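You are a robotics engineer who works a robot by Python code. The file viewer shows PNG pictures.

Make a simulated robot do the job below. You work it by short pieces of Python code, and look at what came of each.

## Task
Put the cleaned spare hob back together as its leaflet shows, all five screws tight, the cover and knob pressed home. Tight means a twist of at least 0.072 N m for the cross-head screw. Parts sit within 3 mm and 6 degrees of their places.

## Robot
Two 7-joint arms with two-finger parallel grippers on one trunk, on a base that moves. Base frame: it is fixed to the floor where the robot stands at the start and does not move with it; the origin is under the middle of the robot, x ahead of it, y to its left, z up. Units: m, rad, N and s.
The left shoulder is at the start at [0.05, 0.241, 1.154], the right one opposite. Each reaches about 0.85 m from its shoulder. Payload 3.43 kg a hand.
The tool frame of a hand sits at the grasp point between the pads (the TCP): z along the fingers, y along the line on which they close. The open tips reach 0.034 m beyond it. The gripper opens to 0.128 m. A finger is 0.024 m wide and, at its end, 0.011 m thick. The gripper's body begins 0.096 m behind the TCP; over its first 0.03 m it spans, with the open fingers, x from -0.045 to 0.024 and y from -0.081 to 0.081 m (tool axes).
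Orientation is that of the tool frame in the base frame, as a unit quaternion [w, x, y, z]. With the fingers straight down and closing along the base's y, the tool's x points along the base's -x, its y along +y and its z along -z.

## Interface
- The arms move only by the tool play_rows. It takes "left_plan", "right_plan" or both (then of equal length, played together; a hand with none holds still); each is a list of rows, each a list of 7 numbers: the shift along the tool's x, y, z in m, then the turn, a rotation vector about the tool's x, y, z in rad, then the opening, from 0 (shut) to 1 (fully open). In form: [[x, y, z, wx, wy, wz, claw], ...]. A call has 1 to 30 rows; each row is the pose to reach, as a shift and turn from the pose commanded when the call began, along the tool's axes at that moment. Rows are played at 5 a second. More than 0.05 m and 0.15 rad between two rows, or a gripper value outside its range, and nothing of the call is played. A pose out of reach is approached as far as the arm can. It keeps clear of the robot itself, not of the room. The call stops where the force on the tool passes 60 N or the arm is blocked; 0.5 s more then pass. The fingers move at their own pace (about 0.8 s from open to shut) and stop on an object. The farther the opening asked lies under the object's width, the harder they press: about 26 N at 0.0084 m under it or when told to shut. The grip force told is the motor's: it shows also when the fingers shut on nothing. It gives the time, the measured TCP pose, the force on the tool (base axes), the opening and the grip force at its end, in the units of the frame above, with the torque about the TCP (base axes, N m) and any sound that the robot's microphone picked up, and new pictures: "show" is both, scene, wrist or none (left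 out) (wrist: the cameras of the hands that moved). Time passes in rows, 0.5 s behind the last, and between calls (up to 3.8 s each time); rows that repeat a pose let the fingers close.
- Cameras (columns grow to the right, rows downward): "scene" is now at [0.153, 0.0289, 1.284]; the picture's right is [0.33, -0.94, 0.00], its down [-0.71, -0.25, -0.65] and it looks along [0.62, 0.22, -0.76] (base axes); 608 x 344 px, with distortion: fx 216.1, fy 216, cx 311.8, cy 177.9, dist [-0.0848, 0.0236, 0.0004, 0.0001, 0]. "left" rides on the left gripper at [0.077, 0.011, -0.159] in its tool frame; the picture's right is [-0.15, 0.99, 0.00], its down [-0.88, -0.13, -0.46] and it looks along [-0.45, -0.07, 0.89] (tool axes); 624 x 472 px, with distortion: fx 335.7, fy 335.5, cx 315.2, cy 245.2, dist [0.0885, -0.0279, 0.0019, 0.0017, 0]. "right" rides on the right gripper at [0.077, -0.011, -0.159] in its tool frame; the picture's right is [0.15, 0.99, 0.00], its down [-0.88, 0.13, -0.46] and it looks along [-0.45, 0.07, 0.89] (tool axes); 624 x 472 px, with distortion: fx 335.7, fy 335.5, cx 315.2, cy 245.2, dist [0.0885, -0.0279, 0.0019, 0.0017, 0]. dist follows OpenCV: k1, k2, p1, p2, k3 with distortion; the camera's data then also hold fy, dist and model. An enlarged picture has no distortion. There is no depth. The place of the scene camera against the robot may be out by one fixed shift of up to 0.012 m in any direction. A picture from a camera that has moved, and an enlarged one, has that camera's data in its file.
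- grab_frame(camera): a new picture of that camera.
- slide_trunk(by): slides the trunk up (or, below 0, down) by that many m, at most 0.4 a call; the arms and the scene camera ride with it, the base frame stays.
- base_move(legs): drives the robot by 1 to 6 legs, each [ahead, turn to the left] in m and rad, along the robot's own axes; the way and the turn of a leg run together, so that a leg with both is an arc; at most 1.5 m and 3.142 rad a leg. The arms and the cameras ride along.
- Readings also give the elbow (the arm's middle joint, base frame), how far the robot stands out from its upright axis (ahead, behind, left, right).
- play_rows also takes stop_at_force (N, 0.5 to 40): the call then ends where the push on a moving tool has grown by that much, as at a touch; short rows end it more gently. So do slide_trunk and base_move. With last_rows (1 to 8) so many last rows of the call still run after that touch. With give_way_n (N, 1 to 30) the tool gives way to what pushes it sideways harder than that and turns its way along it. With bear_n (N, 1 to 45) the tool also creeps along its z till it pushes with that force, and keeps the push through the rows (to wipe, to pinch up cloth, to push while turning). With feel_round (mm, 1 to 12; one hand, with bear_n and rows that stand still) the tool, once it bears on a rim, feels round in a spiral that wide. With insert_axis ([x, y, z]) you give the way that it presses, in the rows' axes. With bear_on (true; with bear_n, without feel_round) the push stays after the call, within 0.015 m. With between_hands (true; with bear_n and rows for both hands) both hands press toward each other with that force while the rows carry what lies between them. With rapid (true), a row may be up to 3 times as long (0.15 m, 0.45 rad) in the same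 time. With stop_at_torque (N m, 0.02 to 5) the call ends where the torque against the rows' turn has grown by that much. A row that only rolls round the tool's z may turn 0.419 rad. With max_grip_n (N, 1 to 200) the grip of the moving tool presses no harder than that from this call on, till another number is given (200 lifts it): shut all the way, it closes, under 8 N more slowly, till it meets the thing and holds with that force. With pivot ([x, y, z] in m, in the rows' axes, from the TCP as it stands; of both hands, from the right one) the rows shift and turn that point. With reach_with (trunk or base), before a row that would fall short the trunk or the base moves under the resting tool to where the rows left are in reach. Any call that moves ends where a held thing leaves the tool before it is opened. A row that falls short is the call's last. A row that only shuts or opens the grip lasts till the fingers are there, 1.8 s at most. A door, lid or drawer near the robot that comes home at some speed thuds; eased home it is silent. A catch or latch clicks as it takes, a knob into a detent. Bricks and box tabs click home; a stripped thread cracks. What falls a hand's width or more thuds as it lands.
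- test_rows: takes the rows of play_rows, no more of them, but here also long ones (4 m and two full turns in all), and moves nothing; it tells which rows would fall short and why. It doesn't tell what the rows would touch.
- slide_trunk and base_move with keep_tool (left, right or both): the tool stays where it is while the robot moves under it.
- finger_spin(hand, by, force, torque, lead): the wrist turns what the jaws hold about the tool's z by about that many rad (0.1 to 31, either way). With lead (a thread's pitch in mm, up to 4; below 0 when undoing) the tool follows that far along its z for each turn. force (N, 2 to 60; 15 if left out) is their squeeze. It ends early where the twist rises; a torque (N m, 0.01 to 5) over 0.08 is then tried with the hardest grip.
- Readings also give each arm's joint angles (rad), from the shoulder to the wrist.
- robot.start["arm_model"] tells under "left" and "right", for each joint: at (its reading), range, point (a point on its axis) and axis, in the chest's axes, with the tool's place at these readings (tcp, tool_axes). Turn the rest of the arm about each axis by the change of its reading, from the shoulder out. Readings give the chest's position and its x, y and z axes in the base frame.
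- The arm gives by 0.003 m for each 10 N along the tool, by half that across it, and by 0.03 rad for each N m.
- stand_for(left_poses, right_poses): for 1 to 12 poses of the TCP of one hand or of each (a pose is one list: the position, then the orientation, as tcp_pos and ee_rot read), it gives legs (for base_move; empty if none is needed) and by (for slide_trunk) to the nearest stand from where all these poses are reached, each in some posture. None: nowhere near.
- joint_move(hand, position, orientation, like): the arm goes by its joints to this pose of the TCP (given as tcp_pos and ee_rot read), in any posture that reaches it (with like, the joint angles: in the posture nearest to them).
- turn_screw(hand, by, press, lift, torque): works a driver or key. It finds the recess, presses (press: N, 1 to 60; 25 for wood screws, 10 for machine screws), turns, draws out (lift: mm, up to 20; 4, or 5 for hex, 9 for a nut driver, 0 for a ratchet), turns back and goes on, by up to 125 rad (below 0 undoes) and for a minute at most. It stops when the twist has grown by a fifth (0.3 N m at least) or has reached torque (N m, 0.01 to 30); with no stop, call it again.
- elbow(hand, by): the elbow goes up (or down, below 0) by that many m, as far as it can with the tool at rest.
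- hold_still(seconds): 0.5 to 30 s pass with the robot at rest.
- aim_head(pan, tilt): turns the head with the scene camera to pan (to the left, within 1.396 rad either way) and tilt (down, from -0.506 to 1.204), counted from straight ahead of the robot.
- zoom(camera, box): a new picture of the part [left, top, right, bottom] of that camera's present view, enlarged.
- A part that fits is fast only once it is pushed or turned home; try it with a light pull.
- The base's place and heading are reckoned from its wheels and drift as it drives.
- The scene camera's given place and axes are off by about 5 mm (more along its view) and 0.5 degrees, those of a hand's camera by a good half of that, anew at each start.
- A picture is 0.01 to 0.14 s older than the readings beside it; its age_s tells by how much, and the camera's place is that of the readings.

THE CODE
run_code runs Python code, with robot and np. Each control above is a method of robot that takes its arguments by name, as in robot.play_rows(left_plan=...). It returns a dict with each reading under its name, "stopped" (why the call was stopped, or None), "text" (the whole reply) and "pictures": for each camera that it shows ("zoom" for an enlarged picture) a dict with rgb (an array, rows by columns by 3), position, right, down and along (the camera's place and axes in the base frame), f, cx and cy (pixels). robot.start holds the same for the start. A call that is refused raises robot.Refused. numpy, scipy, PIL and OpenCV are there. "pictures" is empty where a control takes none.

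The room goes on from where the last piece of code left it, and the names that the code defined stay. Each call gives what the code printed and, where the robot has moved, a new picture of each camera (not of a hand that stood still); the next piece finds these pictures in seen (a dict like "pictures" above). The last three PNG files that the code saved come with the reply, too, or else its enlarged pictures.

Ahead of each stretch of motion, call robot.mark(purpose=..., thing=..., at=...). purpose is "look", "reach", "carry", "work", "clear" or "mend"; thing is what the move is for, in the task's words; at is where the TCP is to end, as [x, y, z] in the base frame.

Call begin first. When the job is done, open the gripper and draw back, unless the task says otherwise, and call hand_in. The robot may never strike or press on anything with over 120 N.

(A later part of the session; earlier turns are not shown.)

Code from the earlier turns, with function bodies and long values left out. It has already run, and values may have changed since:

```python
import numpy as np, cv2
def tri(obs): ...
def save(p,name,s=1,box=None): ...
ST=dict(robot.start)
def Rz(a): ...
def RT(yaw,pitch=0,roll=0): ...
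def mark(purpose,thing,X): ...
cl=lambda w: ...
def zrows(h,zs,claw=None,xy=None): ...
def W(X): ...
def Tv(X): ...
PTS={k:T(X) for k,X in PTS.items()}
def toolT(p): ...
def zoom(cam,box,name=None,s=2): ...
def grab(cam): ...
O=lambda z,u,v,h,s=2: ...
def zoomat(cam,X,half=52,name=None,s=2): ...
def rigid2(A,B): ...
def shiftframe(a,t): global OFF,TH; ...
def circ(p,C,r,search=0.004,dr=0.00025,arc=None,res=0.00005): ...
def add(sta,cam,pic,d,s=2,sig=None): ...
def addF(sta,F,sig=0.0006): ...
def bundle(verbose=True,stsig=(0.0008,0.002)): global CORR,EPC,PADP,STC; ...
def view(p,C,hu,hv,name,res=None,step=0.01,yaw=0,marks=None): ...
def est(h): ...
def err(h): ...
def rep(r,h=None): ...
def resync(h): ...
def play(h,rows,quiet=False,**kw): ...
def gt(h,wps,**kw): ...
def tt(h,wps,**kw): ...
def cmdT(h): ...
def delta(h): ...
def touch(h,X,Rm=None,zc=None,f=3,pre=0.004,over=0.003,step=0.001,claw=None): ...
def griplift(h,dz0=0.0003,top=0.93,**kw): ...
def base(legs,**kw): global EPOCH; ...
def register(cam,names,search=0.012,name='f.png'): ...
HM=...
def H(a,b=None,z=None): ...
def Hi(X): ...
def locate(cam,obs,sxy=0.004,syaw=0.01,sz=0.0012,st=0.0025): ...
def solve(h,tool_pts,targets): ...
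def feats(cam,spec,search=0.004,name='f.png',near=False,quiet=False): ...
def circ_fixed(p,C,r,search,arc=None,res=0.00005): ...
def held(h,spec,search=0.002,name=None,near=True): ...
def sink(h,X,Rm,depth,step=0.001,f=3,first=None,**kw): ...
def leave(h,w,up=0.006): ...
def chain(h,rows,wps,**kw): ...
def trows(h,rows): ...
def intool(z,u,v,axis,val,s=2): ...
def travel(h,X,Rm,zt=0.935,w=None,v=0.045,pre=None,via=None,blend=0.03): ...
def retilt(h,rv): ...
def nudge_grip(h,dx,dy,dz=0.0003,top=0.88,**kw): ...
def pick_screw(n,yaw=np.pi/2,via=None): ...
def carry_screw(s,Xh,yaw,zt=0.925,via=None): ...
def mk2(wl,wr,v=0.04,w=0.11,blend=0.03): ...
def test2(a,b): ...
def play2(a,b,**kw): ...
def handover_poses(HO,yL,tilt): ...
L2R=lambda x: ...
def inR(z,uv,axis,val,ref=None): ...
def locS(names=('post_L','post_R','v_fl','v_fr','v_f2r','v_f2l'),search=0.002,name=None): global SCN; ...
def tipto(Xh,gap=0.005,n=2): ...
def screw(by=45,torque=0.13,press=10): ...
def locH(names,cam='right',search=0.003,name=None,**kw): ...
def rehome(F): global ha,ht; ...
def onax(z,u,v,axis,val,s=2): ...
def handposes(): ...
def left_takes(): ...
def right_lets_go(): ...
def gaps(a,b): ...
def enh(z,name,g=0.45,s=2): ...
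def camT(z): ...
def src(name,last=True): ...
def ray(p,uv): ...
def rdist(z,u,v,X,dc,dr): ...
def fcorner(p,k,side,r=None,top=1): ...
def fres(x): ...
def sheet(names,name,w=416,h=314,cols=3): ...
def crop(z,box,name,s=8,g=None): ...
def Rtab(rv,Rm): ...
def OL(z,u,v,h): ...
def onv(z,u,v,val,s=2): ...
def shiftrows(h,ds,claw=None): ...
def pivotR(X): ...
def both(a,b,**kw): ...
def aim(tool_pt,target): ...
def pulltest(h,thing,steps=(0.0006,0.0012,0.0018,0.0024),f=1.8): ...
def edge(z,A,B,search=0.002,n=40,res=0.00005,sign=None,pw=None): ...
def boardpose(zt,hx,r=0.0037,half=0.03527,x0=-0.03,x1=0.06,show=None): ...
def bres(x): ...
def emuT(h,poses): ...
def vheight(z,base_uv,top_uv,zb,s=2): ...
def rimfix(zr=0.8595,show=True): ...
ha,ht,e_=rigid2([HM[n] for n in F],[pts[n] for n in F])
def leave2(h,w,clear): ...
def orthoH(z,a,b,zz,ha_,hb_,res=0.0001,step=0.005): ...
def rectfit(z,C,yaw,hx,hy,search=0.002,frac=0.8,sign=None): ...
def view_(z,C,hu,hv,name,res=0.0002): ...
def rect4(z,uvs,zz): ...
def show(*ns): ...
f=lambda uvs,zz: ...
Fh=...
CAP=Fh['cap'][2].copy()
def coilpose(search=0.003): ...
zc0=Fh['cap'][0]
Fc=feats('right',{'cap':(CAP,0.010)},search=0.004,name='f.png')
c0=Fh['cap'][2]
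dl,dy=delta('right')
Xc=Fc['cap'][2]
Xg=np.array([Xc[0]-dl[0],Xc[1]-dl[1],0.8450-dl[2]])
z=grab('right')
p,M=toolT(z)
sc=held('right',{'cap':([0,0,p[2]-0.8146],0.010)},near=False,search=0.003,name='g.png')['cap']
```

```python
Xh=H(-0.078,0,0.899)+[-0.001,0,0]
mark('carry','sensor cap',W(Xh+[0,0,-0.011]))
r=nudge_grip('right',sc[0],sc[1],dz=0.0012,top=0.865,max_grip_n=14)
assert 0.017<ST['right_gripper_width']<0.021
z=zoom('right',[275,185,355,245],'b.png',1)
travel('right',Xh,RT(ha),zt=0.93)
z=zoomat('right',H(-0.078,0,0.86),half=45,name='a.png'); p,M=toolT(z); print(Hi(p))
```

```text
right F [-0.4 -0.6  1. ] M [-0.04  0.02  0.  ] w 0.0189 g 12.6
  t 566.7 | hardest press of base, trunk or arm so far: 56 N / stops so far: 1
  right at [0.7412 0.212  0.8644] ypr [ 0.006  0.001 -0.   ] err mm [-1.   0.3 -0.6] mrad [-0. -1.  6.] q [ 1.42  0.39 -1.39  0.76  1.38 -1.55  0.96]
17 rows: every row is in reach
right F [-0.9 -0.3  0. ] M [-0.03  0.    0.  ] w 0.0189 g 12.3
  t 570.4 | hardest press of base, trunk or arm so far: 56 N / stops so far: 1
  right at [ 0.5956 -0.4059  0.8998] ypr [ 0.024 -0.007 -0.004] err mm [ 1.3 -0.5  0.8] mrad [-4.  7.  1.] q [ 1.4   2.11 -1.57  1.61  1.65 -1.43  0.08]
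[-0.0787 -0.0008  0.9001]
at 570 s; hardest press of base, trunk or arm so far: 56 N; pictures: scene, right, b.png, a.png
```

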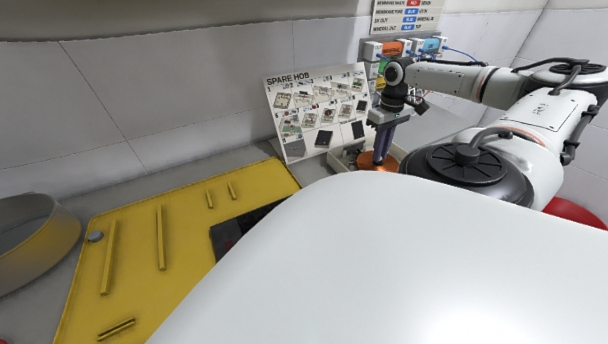

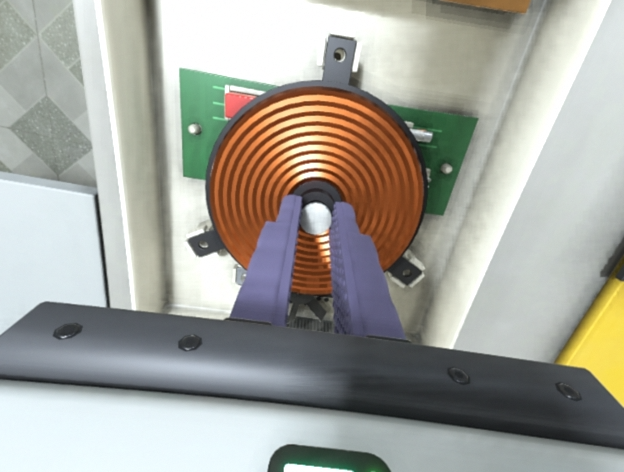

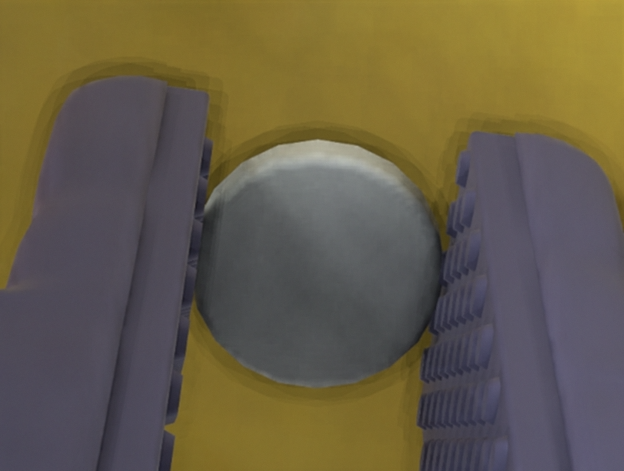

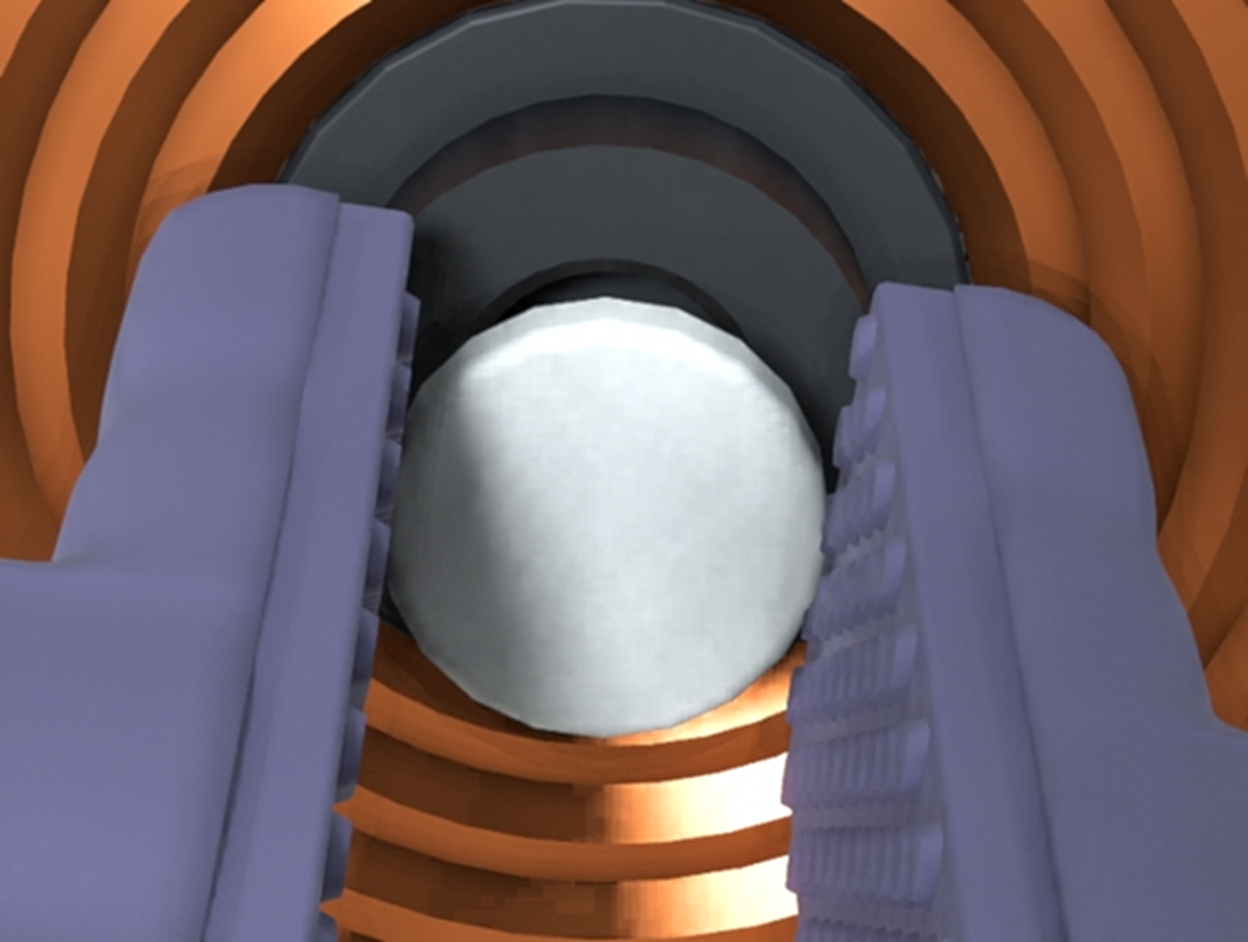

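```python
from scipy.optimize import least_squares
def cfit(P,r):
    P=np.array(P)[:,:2]; s=least_squares(lambda c:np.linalg.norm(P-c,axis=1)-r,P.mean(0)+(0 if len(P)>5 else 0)) ; return s.x,s.fun
def cfit0(P,r,c0):
    P=np.array(P)[:,:2]; s=least_squares(lambda c:(np.linalg.norm(P-c,axis=1)-r)*1000,np.array(c0)[:2]); return s.x,s.fun.round(2)
for zb in (0.8545,0.8555):
    print(zb,'boss',cfit0([Hi(O(z,*uv,zb)) for uv in [(420,213),(500,168),(608,146),(720,170),(800,228),(855,305)]],0.01305,(-0.078,0)),
      'chamfer',cfit0([Hi(O(z,*uv,zb)) for uv in [(490,303),(540,272),(608,258),(680,275),(735,322)]],0.0075,(-0.078,0)))
for tz in (0.0295,0.0305):
    P1=[intool(z,*uv,2,tz+0.0005) for uv in [(390,590),(425,660),(500,718),(605,738),(700,714),(780,655),(820,570)]]+[intool(z,*uv,2,tz+0.003) for uv in [(440,368),(520,316),(608,297),(700,318),(775,378)]]
    c,e=cfit0(P1,0.010,(0,0)); print(tz,c*1000,e,Hi(p+M@np.r_[c,tz+0.010]))
Ft=feats('right',{n:(H(HM[n][0],HM[n][1],0.8412),0.0033) for n in('post_front','post_L','post_R')},search=0.003,name='f.png',near=True)
```

```text
0.8545 boss (array([-0.0785, -0.0012]), array([-0.03, -0.09,  0.08,  0.11, -0.07, -0.06])) chamfer (array([-0.0788, -0.0011]), array([ 0.04, -0.05, -0.  ,  0.03, -0.01]))
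0.8555 boss (array([-0.0788, -0.0012]), array([-0.05, -0.09,  0.09,  0.12, -0.06, -0.07])) chamfer (array([-0.0791, -0.0011]), array([ 0.03, -0.05,  0.  ,  0.04, -0.02]))
0.0295 [-0.158  -0.1838] [-0.19  0.04  0.13  0.02 -0.13 -0.06 -0.13 -0.16 -0.11  0.11  0.1  -0.06] [-0.0789 -0.0012  0.8606]
0.0305 [-0.5707 -0.1272] [-0.13  0.1   0.19  0.08 -0.08 -0.01 -0.08 -0.1  -0.06  0.16  0.16 -0.01] [-0.0785 -0.0011  0.8596]
  post_front [ 0.506  -0.4084  0.8412] d=[-1.38 -0.94] r=3.30 q=9.6
  post_L     [ 0.6368 -0.3291  0.8412] d=[-0.78 -0.8 ] r=3.30 q=6.8
  post_R     [ 0.6403 -0.482   0.8412] d=[-0.9 -1.6] r=3.30 q=8.1
at 570 s; hardest press of base, trunk or arm so far: 56 N; pictures: f.png
```

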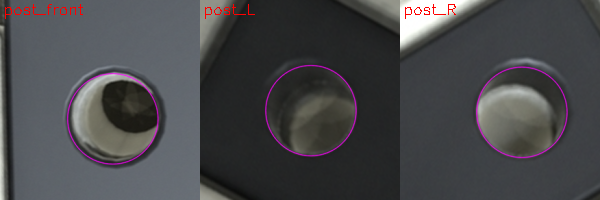

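```python
X=cmdT('right')+Rz(ha)@[-0.0004,0,0]
r=sink('right',X,None,0.015,f=4,first=[0.002,0.004])
z=zoomat('right',H(-0.078,0,0.86),half=45,name='a.png'); p,M=toolT(z); print(Hi(p))
```

```text
right F [-0.2  0.1  0.6] M [ 0.01  0.01 -0.01] w 0.0189 g 12.8
  t 573.1 | hardest press of base, trunk or arm so far: 56 N / stops so far: 1 / stopped in row 11 (right hand): the force on the tool changed by as much as was asked; the commanded pose now lies on the row's line, as far along as the tool got
  right at [ 0.5954 -0.4051  0.8899] ypr [ 0.025 -0.007 -0.004] err mm [1.4 0.3 0. ] mrad [-4.  7.  1.] q [ 1.4   2.1  -1.6   1.61  1.65 -1.4   0.07]
  sank to 0.8899
[-0.0791  0.0002  0.8903]
at 573 s; hardest press of base, trunk or arm so far: 56 N; pictures: scene, right, a.png
```

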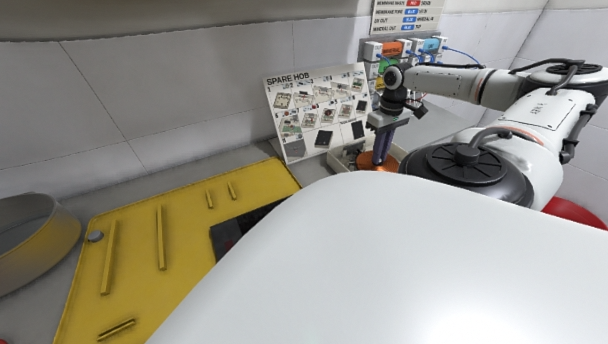

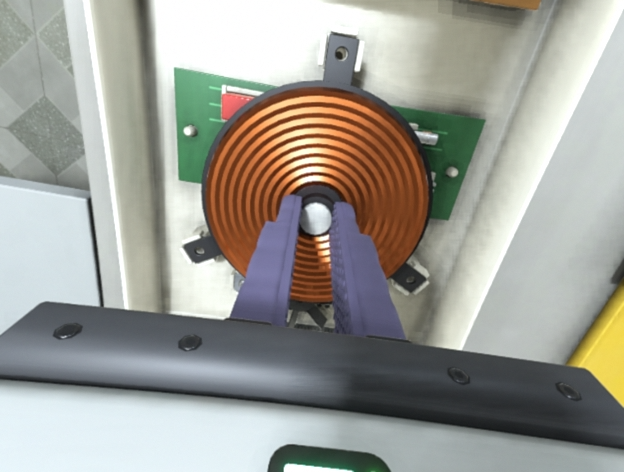

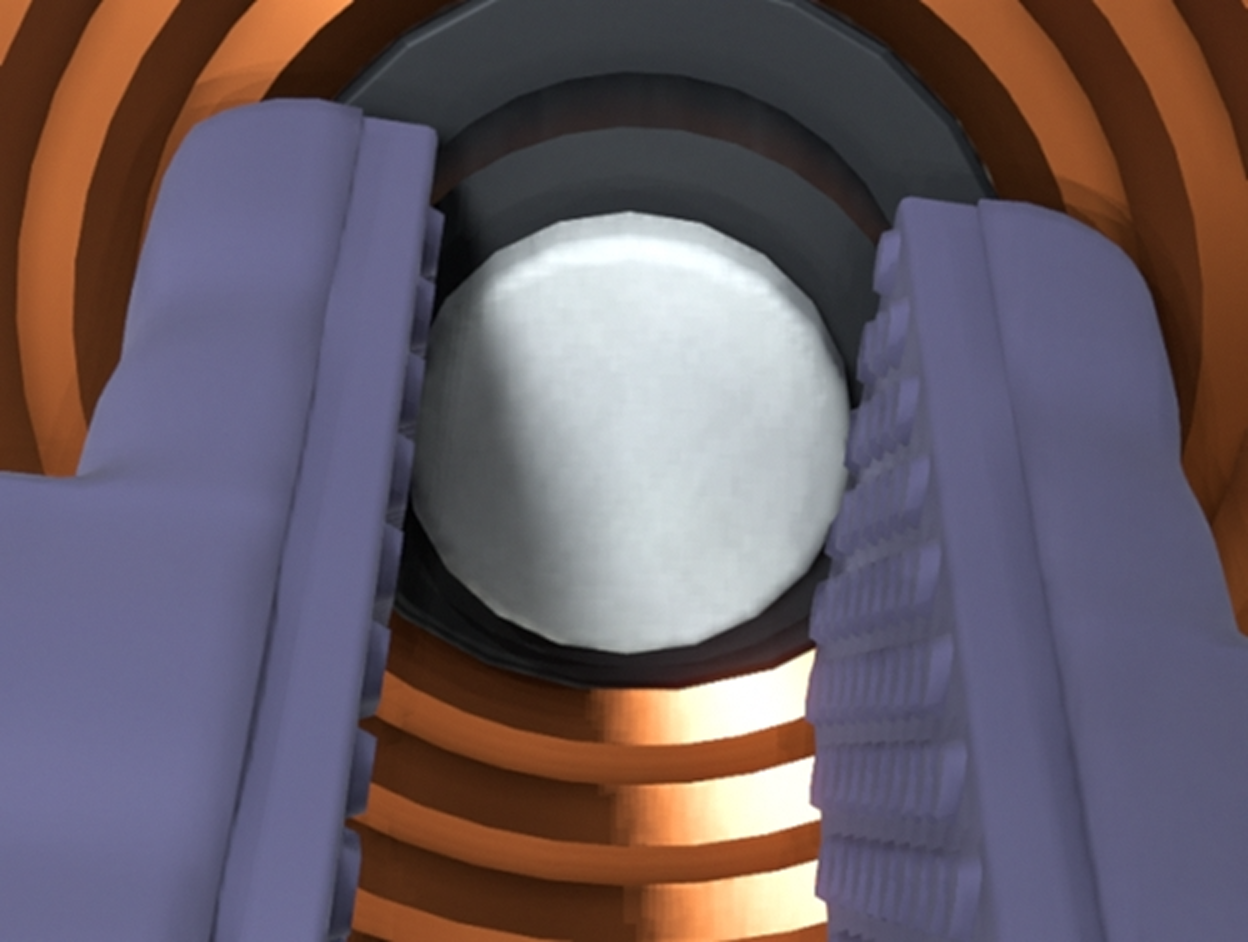

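```python
zA=zoomat('right',H(-0.078,0,0.86),half=45)
mark('clear','sensor cap',W(cmdT('right')+[0,0,0.009]))
z0=cmdT('right')[2]
r=play('right',zrows('right',[z0+0.0005],claw=cl(0.026)),quiet=False)
zB=zoomat('right',H(-0.078,0,0.86),half=45)
save(np.hstack([zA['rgb'],zB['rgb']]),'a.png',1); z=zB; save(z,'b.png',2)
```

```text
right F [ 0.8  0.3 -0.5] M [ 0.01 -0.   -0.02] w 0.0261 g 0.2
  t 573.9 | hardest press of base, trunk or arm so far: 56 N / stops so far: 1
  right at [ 0.5954 -0.4066  0.8894] ypr [ 0.026 -0.004 -0.   ] err mm [ 1.4 -1.2 -1.1] mrad [-0.  4.  2.] q [ 1.4   2.11 -1.6   1.61  1.65 -1.4   0.07]
at 574 s; hardest press of base, trunk or arm so far: 56 N; pictures: scene, right, a.png, b.png
```

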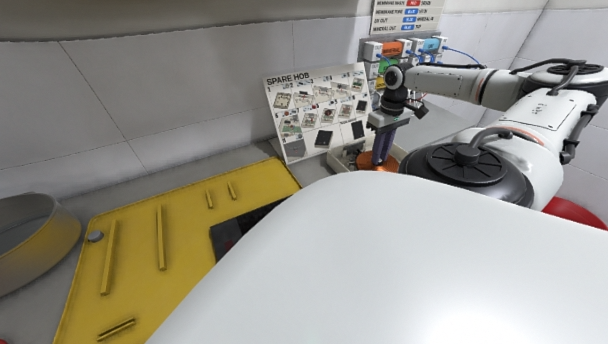

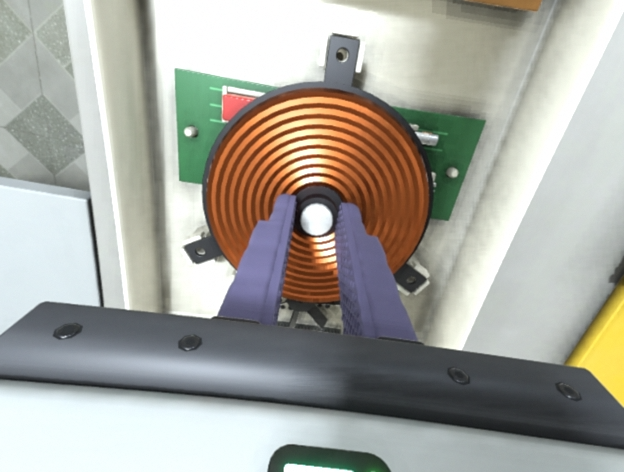

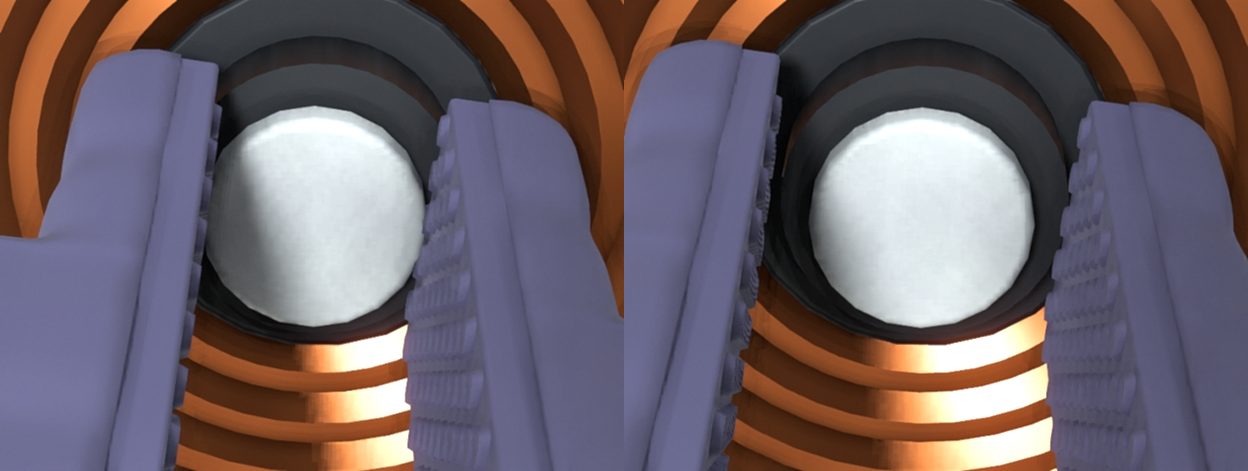

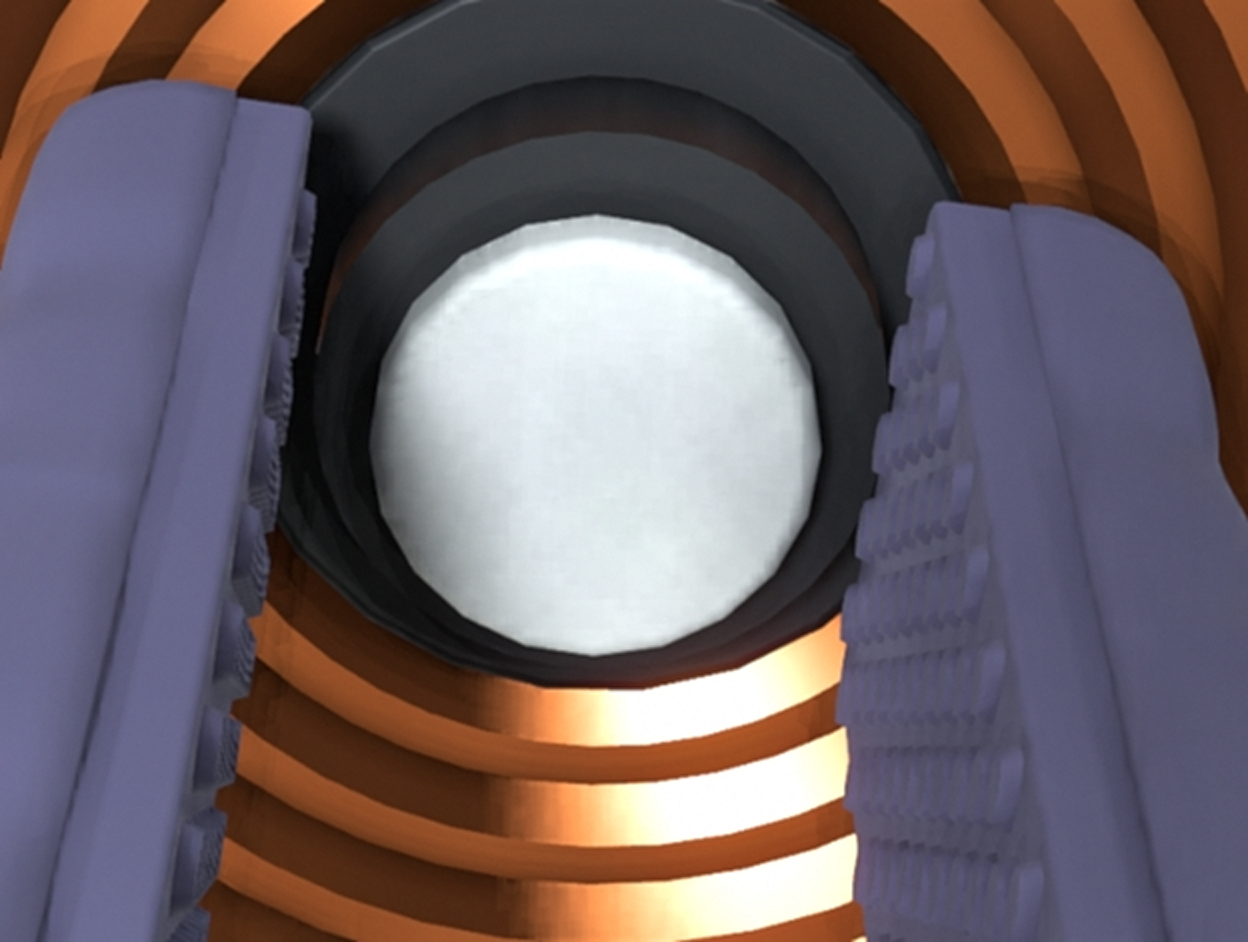

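```python
z0=cmdT('right')[2]
mark('work','sensor cap',W(cmdT('right')+[0,0,0.002]))
r=play('right',zrows('right',[z0+0.005,z0+0.009])+zrows('right',[z0+0.009],claw=cl(0.004)),quiet=True)
r=sink('right',cmdT('right'),None,0.013,f=10,first=[0.002])
p,M=toolT(grab('right')); print(Hi(p))
z=zoomat('right',H(-0.078,0,0.86),half=45,name='a.png',s=1)
```

```text
right F [-1.2  0.2  4.4] M [-0.04  0.05  0.01] w 0.0037 g 0.2
  t 578.4 | heard: snap / hardest press of base, trunk or arm so far: 56 N / stops so far: 1 / stopped in row 11 (right hand): the force on the tool changed by as much as was asked; the commanded pose now lies on the row's line, as far along as the tool got
  right at [ 0.5949 -0.4047  0.8925] ypr [ 0.024  0.002 -0.002] err mm [0.9 0.7 0. ] mrad [-2. -2.  0.] q [ 1.39  2.11 -1.58  1.62  1.66 -1.4   0.07]
  sank to 0.8925
[-0.0791 -0.0002  0.8933]
at 578 s; hardest press of base, trunk or arm so far: 56 N; pictures: scene, right, a.png
```

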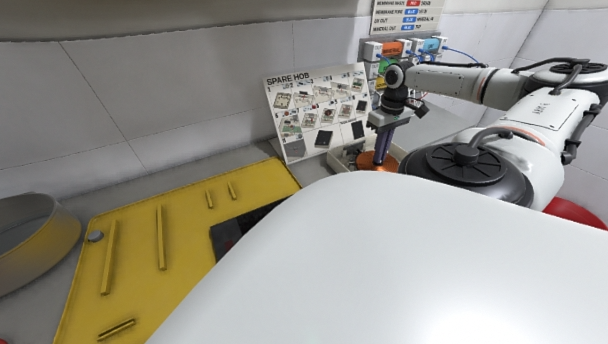

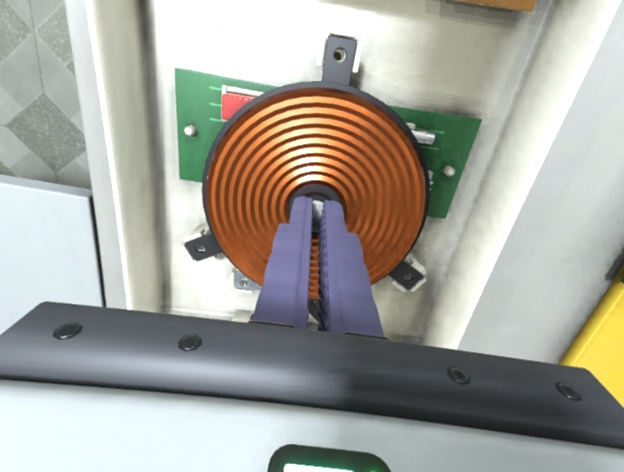

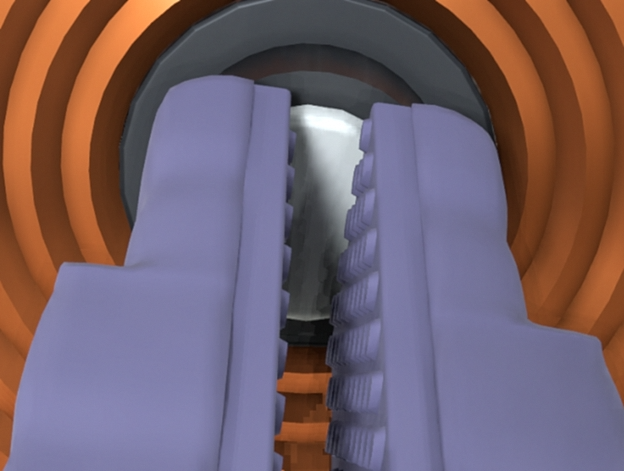

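```python
def pick_screw(n,yaw=np.pi/2,pre=None):
    sc=PTS[n]; mark('reach','screw',W([sc[0],sc[1],0.85]))
    travel('right',[sc[0],sc[1],0.863],RT(yaw),zt=0.925,w=0.016,pre=pre)
    F=feats('right',{n:0.00285},search=0.003,name='f.png'); dl,dy=delta('right'); Xs=F[n][2]
    r=touch('right',[Xs[0]-dl[0],Xs[1]-dl[1],0.8497-dl[2]],None,pre=0.003)
    z=grab('right'); p,Rm=toolT(z); s=held('right',{'s':([0,0,0.029],0.00285)},near=False,name='g.png')['s']
    assert r['stopped'] and np.abs(s[:2]).max()<0.002
    return s
z0=cmdT('right')[2]
s=pick_screw('sc3',pre=zrows('right',[z0+0.005,z0+0.018]))
```

```text
22 rows: every row is in reach
right F [ 0.3  0.4 -0.8] M [-0.03  0.01 -0.01] w 0.0159 g 0.0
  t 583.5 | hardest press of base, trunk or arm so far: 56 N / stops so far: 1
  right at [0.4068 0.346  0.8629] ypr [ 1.573 -0.     0.002] err mm [ 1.2  1.4 -0.1] mrad [-0.  2.  2.] q [ 1.39  0.07 -1.52  1.47  1.39 -1.59  0.42]
  sc3        [0.4061 0.3436 0.8205] d=[ 0.56 -1.03] r=2.83 q=7.9
right F [-0.1  0.3  0.2] M [ 0.03 -0.   -0.02] w 0.0159 g 0.1
  t 585.6 | hardest press of base, trunk or arm so far: 56 N / stops so far: 1 / stopped in row 8 (right hand): the force on the tool changed by as much as was asked; the commanded pose now lies on the row's line, as far along as the tool got
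  right at [0.4048 0.3434 0.8506] ypr [1.572 0.    0.002] err mm [-0.2  0.7  0. ] mrad [0. 2. 2.] q [ 1.36  0.08 -1.53  1.48  1.37 -1.57  0.43]
{'s': [-0.77, -0.29, 29.0]}
at 586 s; hardest press of base, trunk or arm so far: 56 N; pictures: scene, right, f.png, g.png
```

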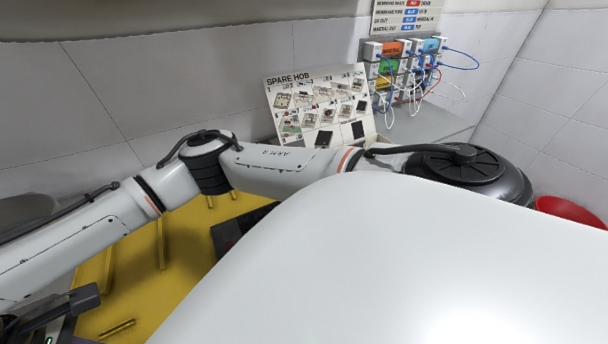

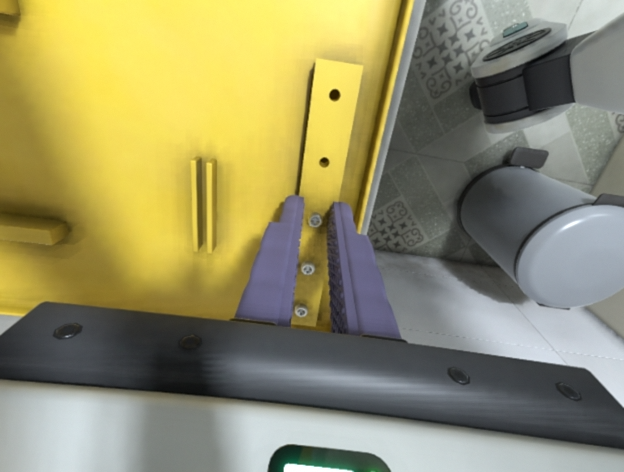

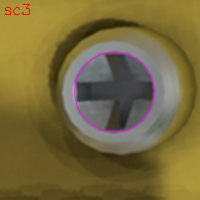

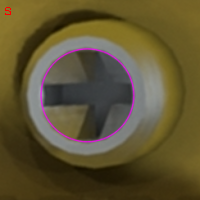

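```python
ZT=0.8412
s=carry_screw(s,H(-0.034,-0.0761,ZT+0.050)+[-0.001,0,0],2*np.pi/3+ha,zt=0.93)
def tabhole(n):
    F=feats('right',{n:(H(HM[n][0],HM[n][1],ZT),0.0033)},search=0.0035,name='f.png',near=True); return F[n][2]
Xt=tabhole('post_R')
z=zoomat('right',H(-0.034,-0.0761,ZT+0.008),half=40,name='a.png')
s=held('right',{'s':([0,0,0.0293],0.00285)},near=False,name='g.png',search=0.0012)['s']
```

```text
right F [ 0.4 -0.1 -0.4] M [-0.01 -0.05 -0.02] w 0.0082 g 13.0
  t 587.5 | hardest press of base, trunk or arm so far: 56 N / stops so far: 1
  right at [0.4058 0.3427 0.8788] ypr [1.573 0.    0.003] err mm [ 0.4 -0.8 -0. ] mrad [0. 3. 2.] q [ 1.4   0.08 -1.5   1.5   1.4  -1.62  0.44]
{'s': [-0.94, -0.21, 29.3]}
22 rows: every row is in reach
right F [-0.1 -0.2  1.3] M [-0.03 -0.02  0.03] w 0.0082 g 12.5
  t 592.3 | hardest press of base, trunk or arm so far: 56 N / stops so far: 1
  right at [ 0.6425 -0.4804  0.8912] ypr [ 2.123 -0.004  0.005] err mm [ 2.4 -0.   0. ] mrad [-6.  2.  5.] q [ 1.38  1.92 -1.6   1.14  1.72 -1.41 -2.32]
  post_R     [ 0.643  -0.4812  0.8412] d=[ 1.8  -0.78] r=3.30 q=8.4
{'s': [-1.03, -0.12, 29.29]}
at 592 s; hardest press of base, trunk or arm so far: 56 N; pictures: scene, right, f.png, a.png, g.png
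```

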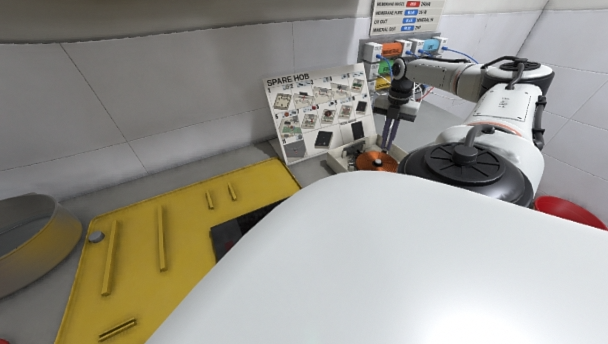

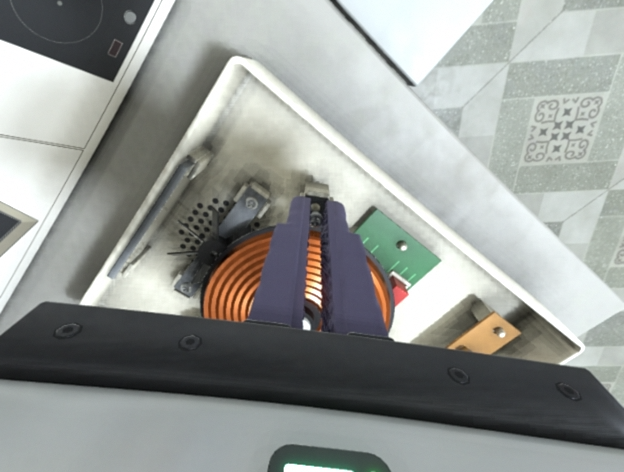

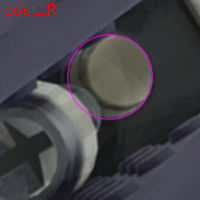

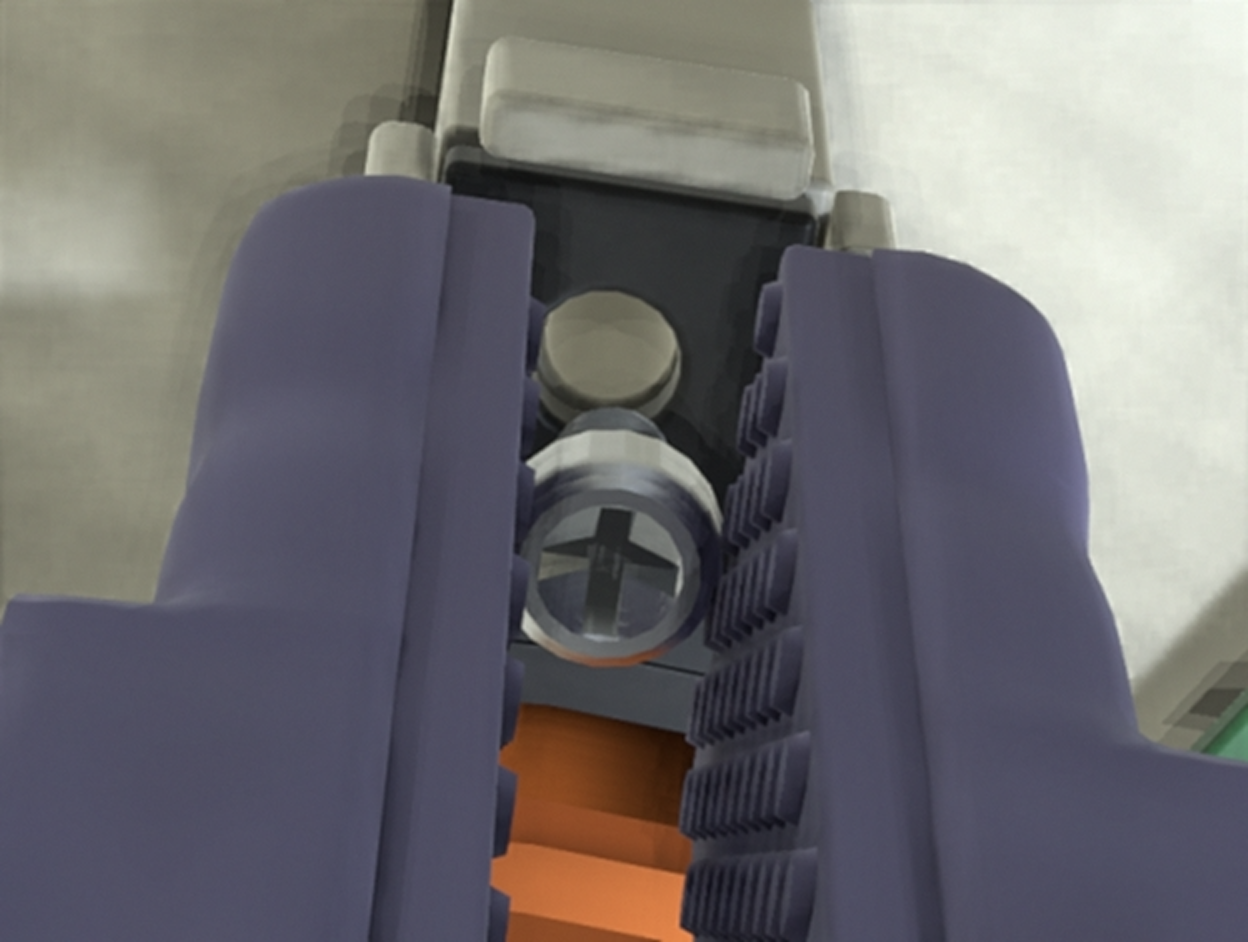

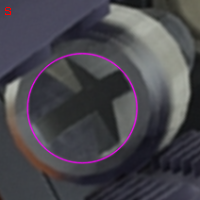

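```python
print(intool(z,613,408,2,0.0425)*1000, s*1000)
TIP=s+[0,0,0.0132]
X=aim(TIP,Xt)
r=sink('right',X,None,0.020,f=2.5,first=[.002,.004,.006])
z=zoomat('right',H(-0.034,-0.0761,ZT+0.008),half=40,name='a.png'); p,M=toolT(z); print(p[2],'tip',(p+M@TIP)[2])
```

```text
[ 0.8198 -0.3144 42.5   ] [-1.0308 -0.1196 29.2938]
  off mm [ 0.78 -0.45 -7.94]
right F [-0.3 -0.7 -0.4] M [-0.03  0.01  0.01] w 0.0082 g 12.7
  t 595.0 | hardest press of base, trunk or arm so far: 56 N / stops so far: 1 / stopped in row 11 (right hand): the force on the tool changed by as much as was asked; the commanded pose now lies on the row's line, as far along as the tool got
  right at [ 0.6419 -0.4813  0.8787] ypr [ 2.122 -0.004  0.004] err mm [ 1.  -0.4  0. ] mrad [-6.  2.  4.] q [ 1.4   1.92 -1.65  1.13  1.72 -1.38 -2.33]
  sank to 0.8787
0.8794135195462033 tip 0.8369154257734471
at 595 s; hardest press of base, trunk or arm so far: 56 N; pictures: scene, right, a.png
```

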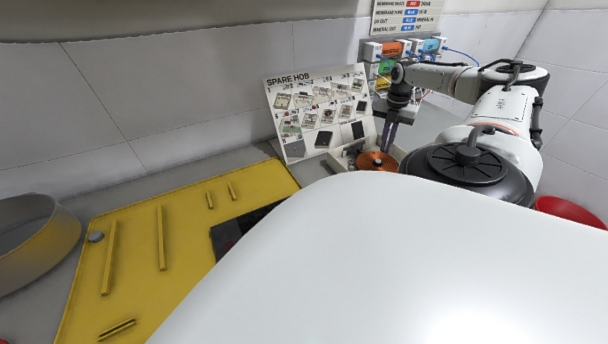

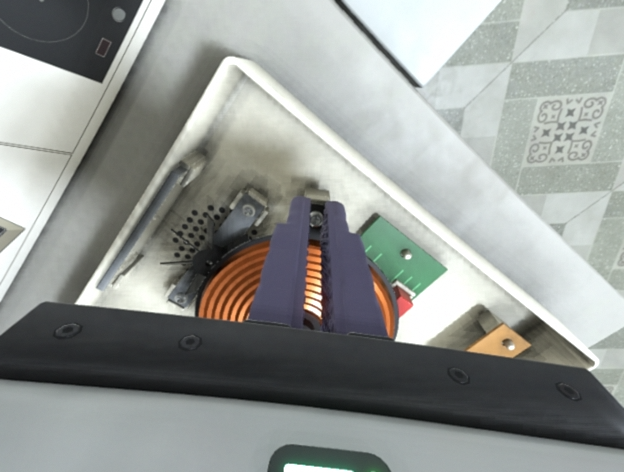

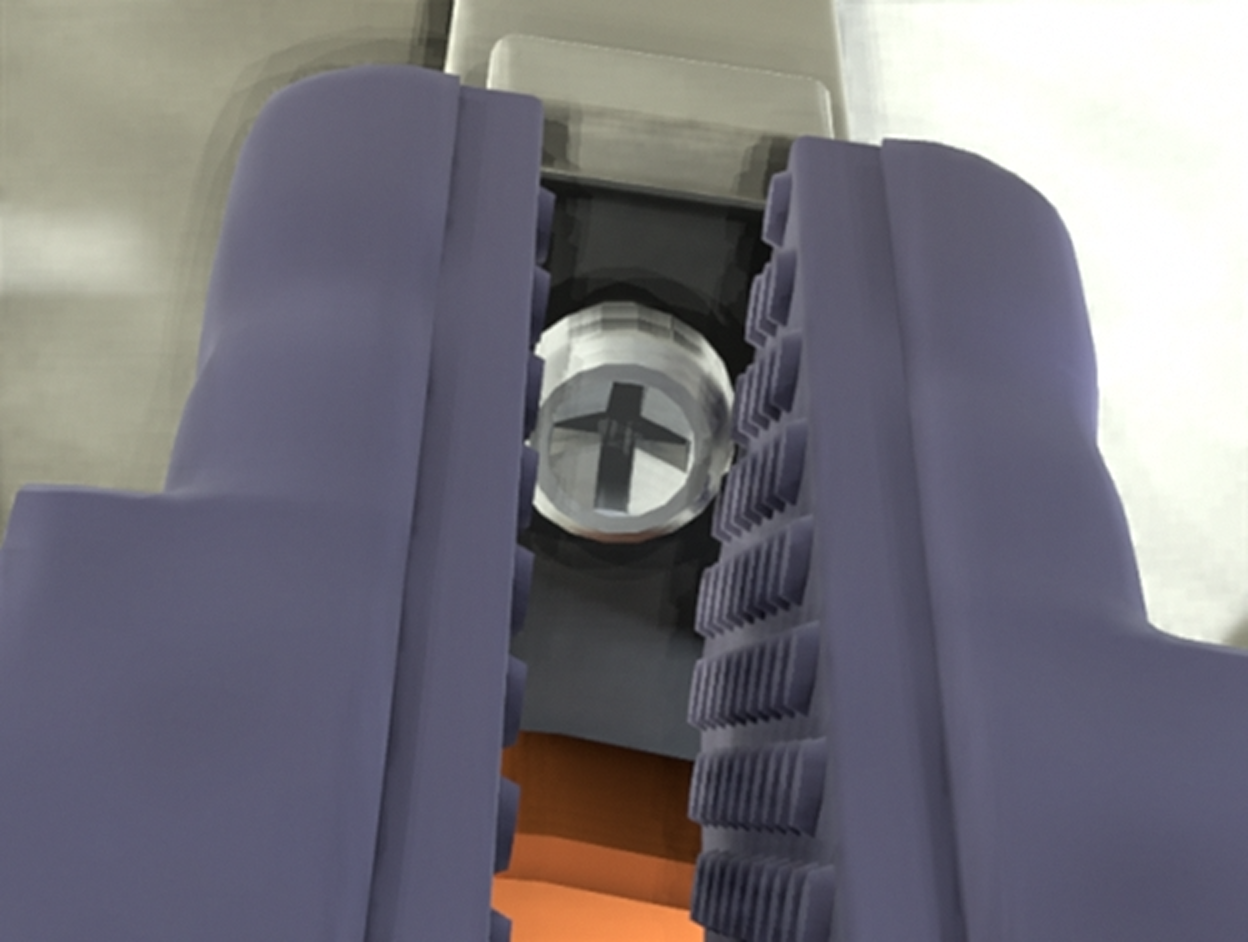

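```python
mark('clear','screw',W(cmdT('right')+[0,0,0.014]))
r=play('right',leave2('right',0.016,0.014),quiet=True)
z=zoomat('right',H(-0.034,-0.0761,ZT+0.008),half=40,name='a.png')
Fq=feats('right',{'h':(H(-0.034,-0.0761,0.850)+[0.0018,-0.0008,0],0.00285)},search=0.003,name='g.png')
```

```text
h          [ 0.6407 -0.4824  0.85  ] d=[-2.28 -1.15] r=3.09 q=6.2
at 597 s; hardest press of base, trunk or arm so far: 56 N; pictures: scene, right, a.png, g.png
```

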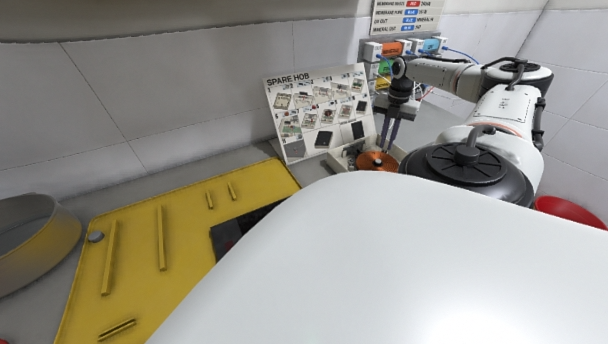

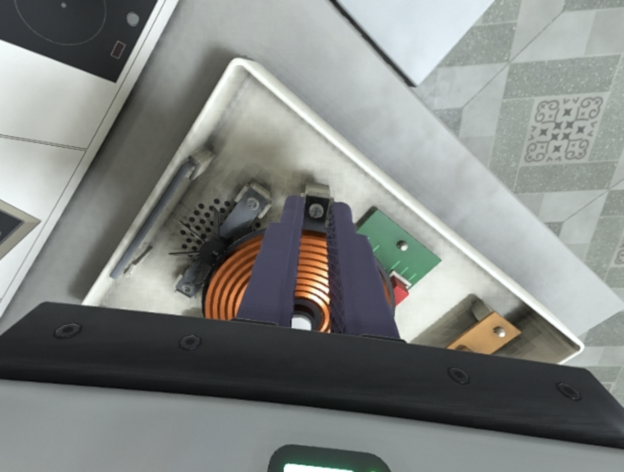

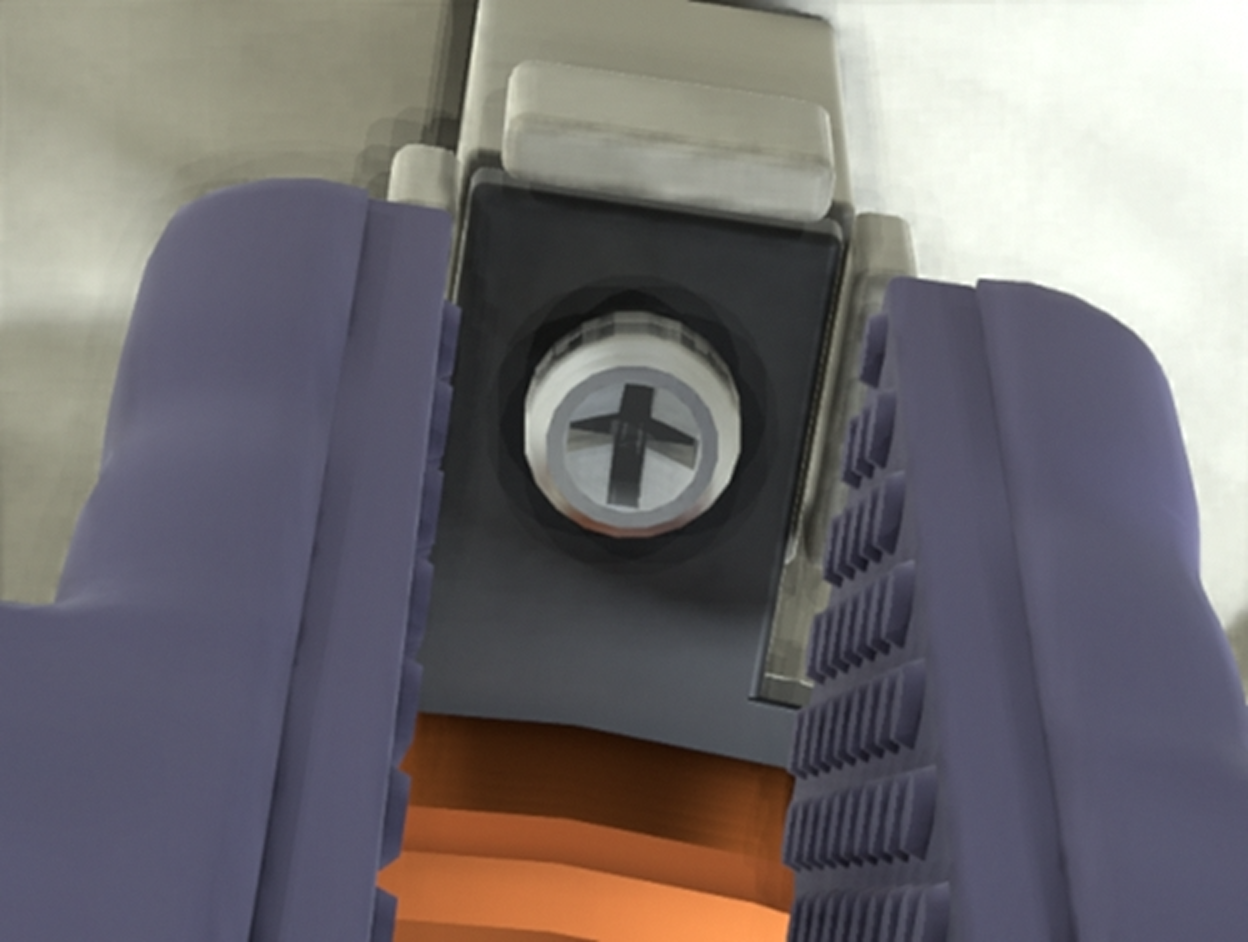

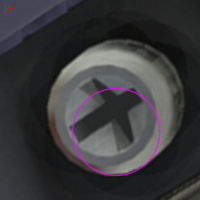

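```python
s=pick_screw('sc4')
s=carry_screw(s,H(-0.034,0.0761,ZT+0.050)+[-0.001,0,0],np.pi/3+ha,zt=0.93)
Xt=tabhole('post_L')
z=zoomat('right',H(-0.034,0.0761,ZT+0.008),half=40,name='a.png')
s=held('right',{'s':([0,0,0.0293],0.00285)},near=False,name='g.png',search=0.0015)['s']
```

```text
23 rows: every row is in reach
right F [ 0.6  0.3 -0.4] M [ 0.03 -0.01  0.03] w 0.0156 g 0.0
  t 601.7 | hardest press of base, trunk or arm so far: 56 N / stops so far: 1
  right at [0.4044 0.3808 0.8627] ypr [ 1.573 -0.008  0.002] err mm [-0.8  0.6 -0.3] mrad [-8.  2.  2.] q [ 1.39 -0.05 -1.52  1.28  1.38 -1.58  0.35]
  sc4        [0.4056 0.3781 0.8205] d=[ 0.35 -2.08] r=2.82 q=7.6
right F [0.2 0.1 1.8] M [ 0.02 -0.01 -0.03] w 0.0156 g 0.2
  t 603.9 | hardest press of base, trunk or arm so far: 56 N / stops so far: 1 / stopped in row 9 (right hand): the force on the tool changed by as much as was asked; the commanded pose now lies on the row's line, as far along as the tool got
  right at [0.406  0.3779 0.8503] ypr [ 1.574 -0.005  0.002] err mm [ 0.1 -0.1  0. ] mrad [-5.  2.  3.] q [ 1.37 -0.04 -1.53  1.29  1.37 -1.57  0.35]
{'s': [-0.92, 0.68, 29.0]}
right F [-0.2  0.4 -0.1] M [-0.03  0.   -0.02] w 0.0082 g 12.6
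  t 605.9 | hardest press of base, trunk or arm so far: 56 N / stops so far: 1
  right at [0.4048 0.3788 0.8783] ypr [ 1.573 -0.002  0.001] err mm [-0.4 -0.2 -0.3] mrad [-2.  1.  2.] q [ 1.41 -0.04 -1.49  1.31  1.39 -1.61  0.36]
{'s': [0.65, -0.22, 29.3]}
19 rows: every row is in reach
right F [-0.2  0.6 -0.5] M [ 0.02 -0.01  0.02] w 0.0082 g 12.2
  t 610.1 | hardest press of base, trunk or arm so far: 56 N / stops so far: 1
  right at [ 0.6373 -0.3288  0.8917] ypr [ 1.072 -0.002  0.001] err mm [ 0.8 -0.5  0.5] mrad [-1.  2.  1.] q [ 1.29  1.94 -1.49  1.66  1.66 -1.38 -0.76]
  post_L     [ 0.6388 -0.3249  0.8412] d=[1.22 3.38] r=3.30 q=8.8
{'s': [0.54, -0.05, 29.3]}
at 610 s; hardest press of base, trunk or arm so far: 56 N; pictures: scene, right, f.png, a.png, g.png
```

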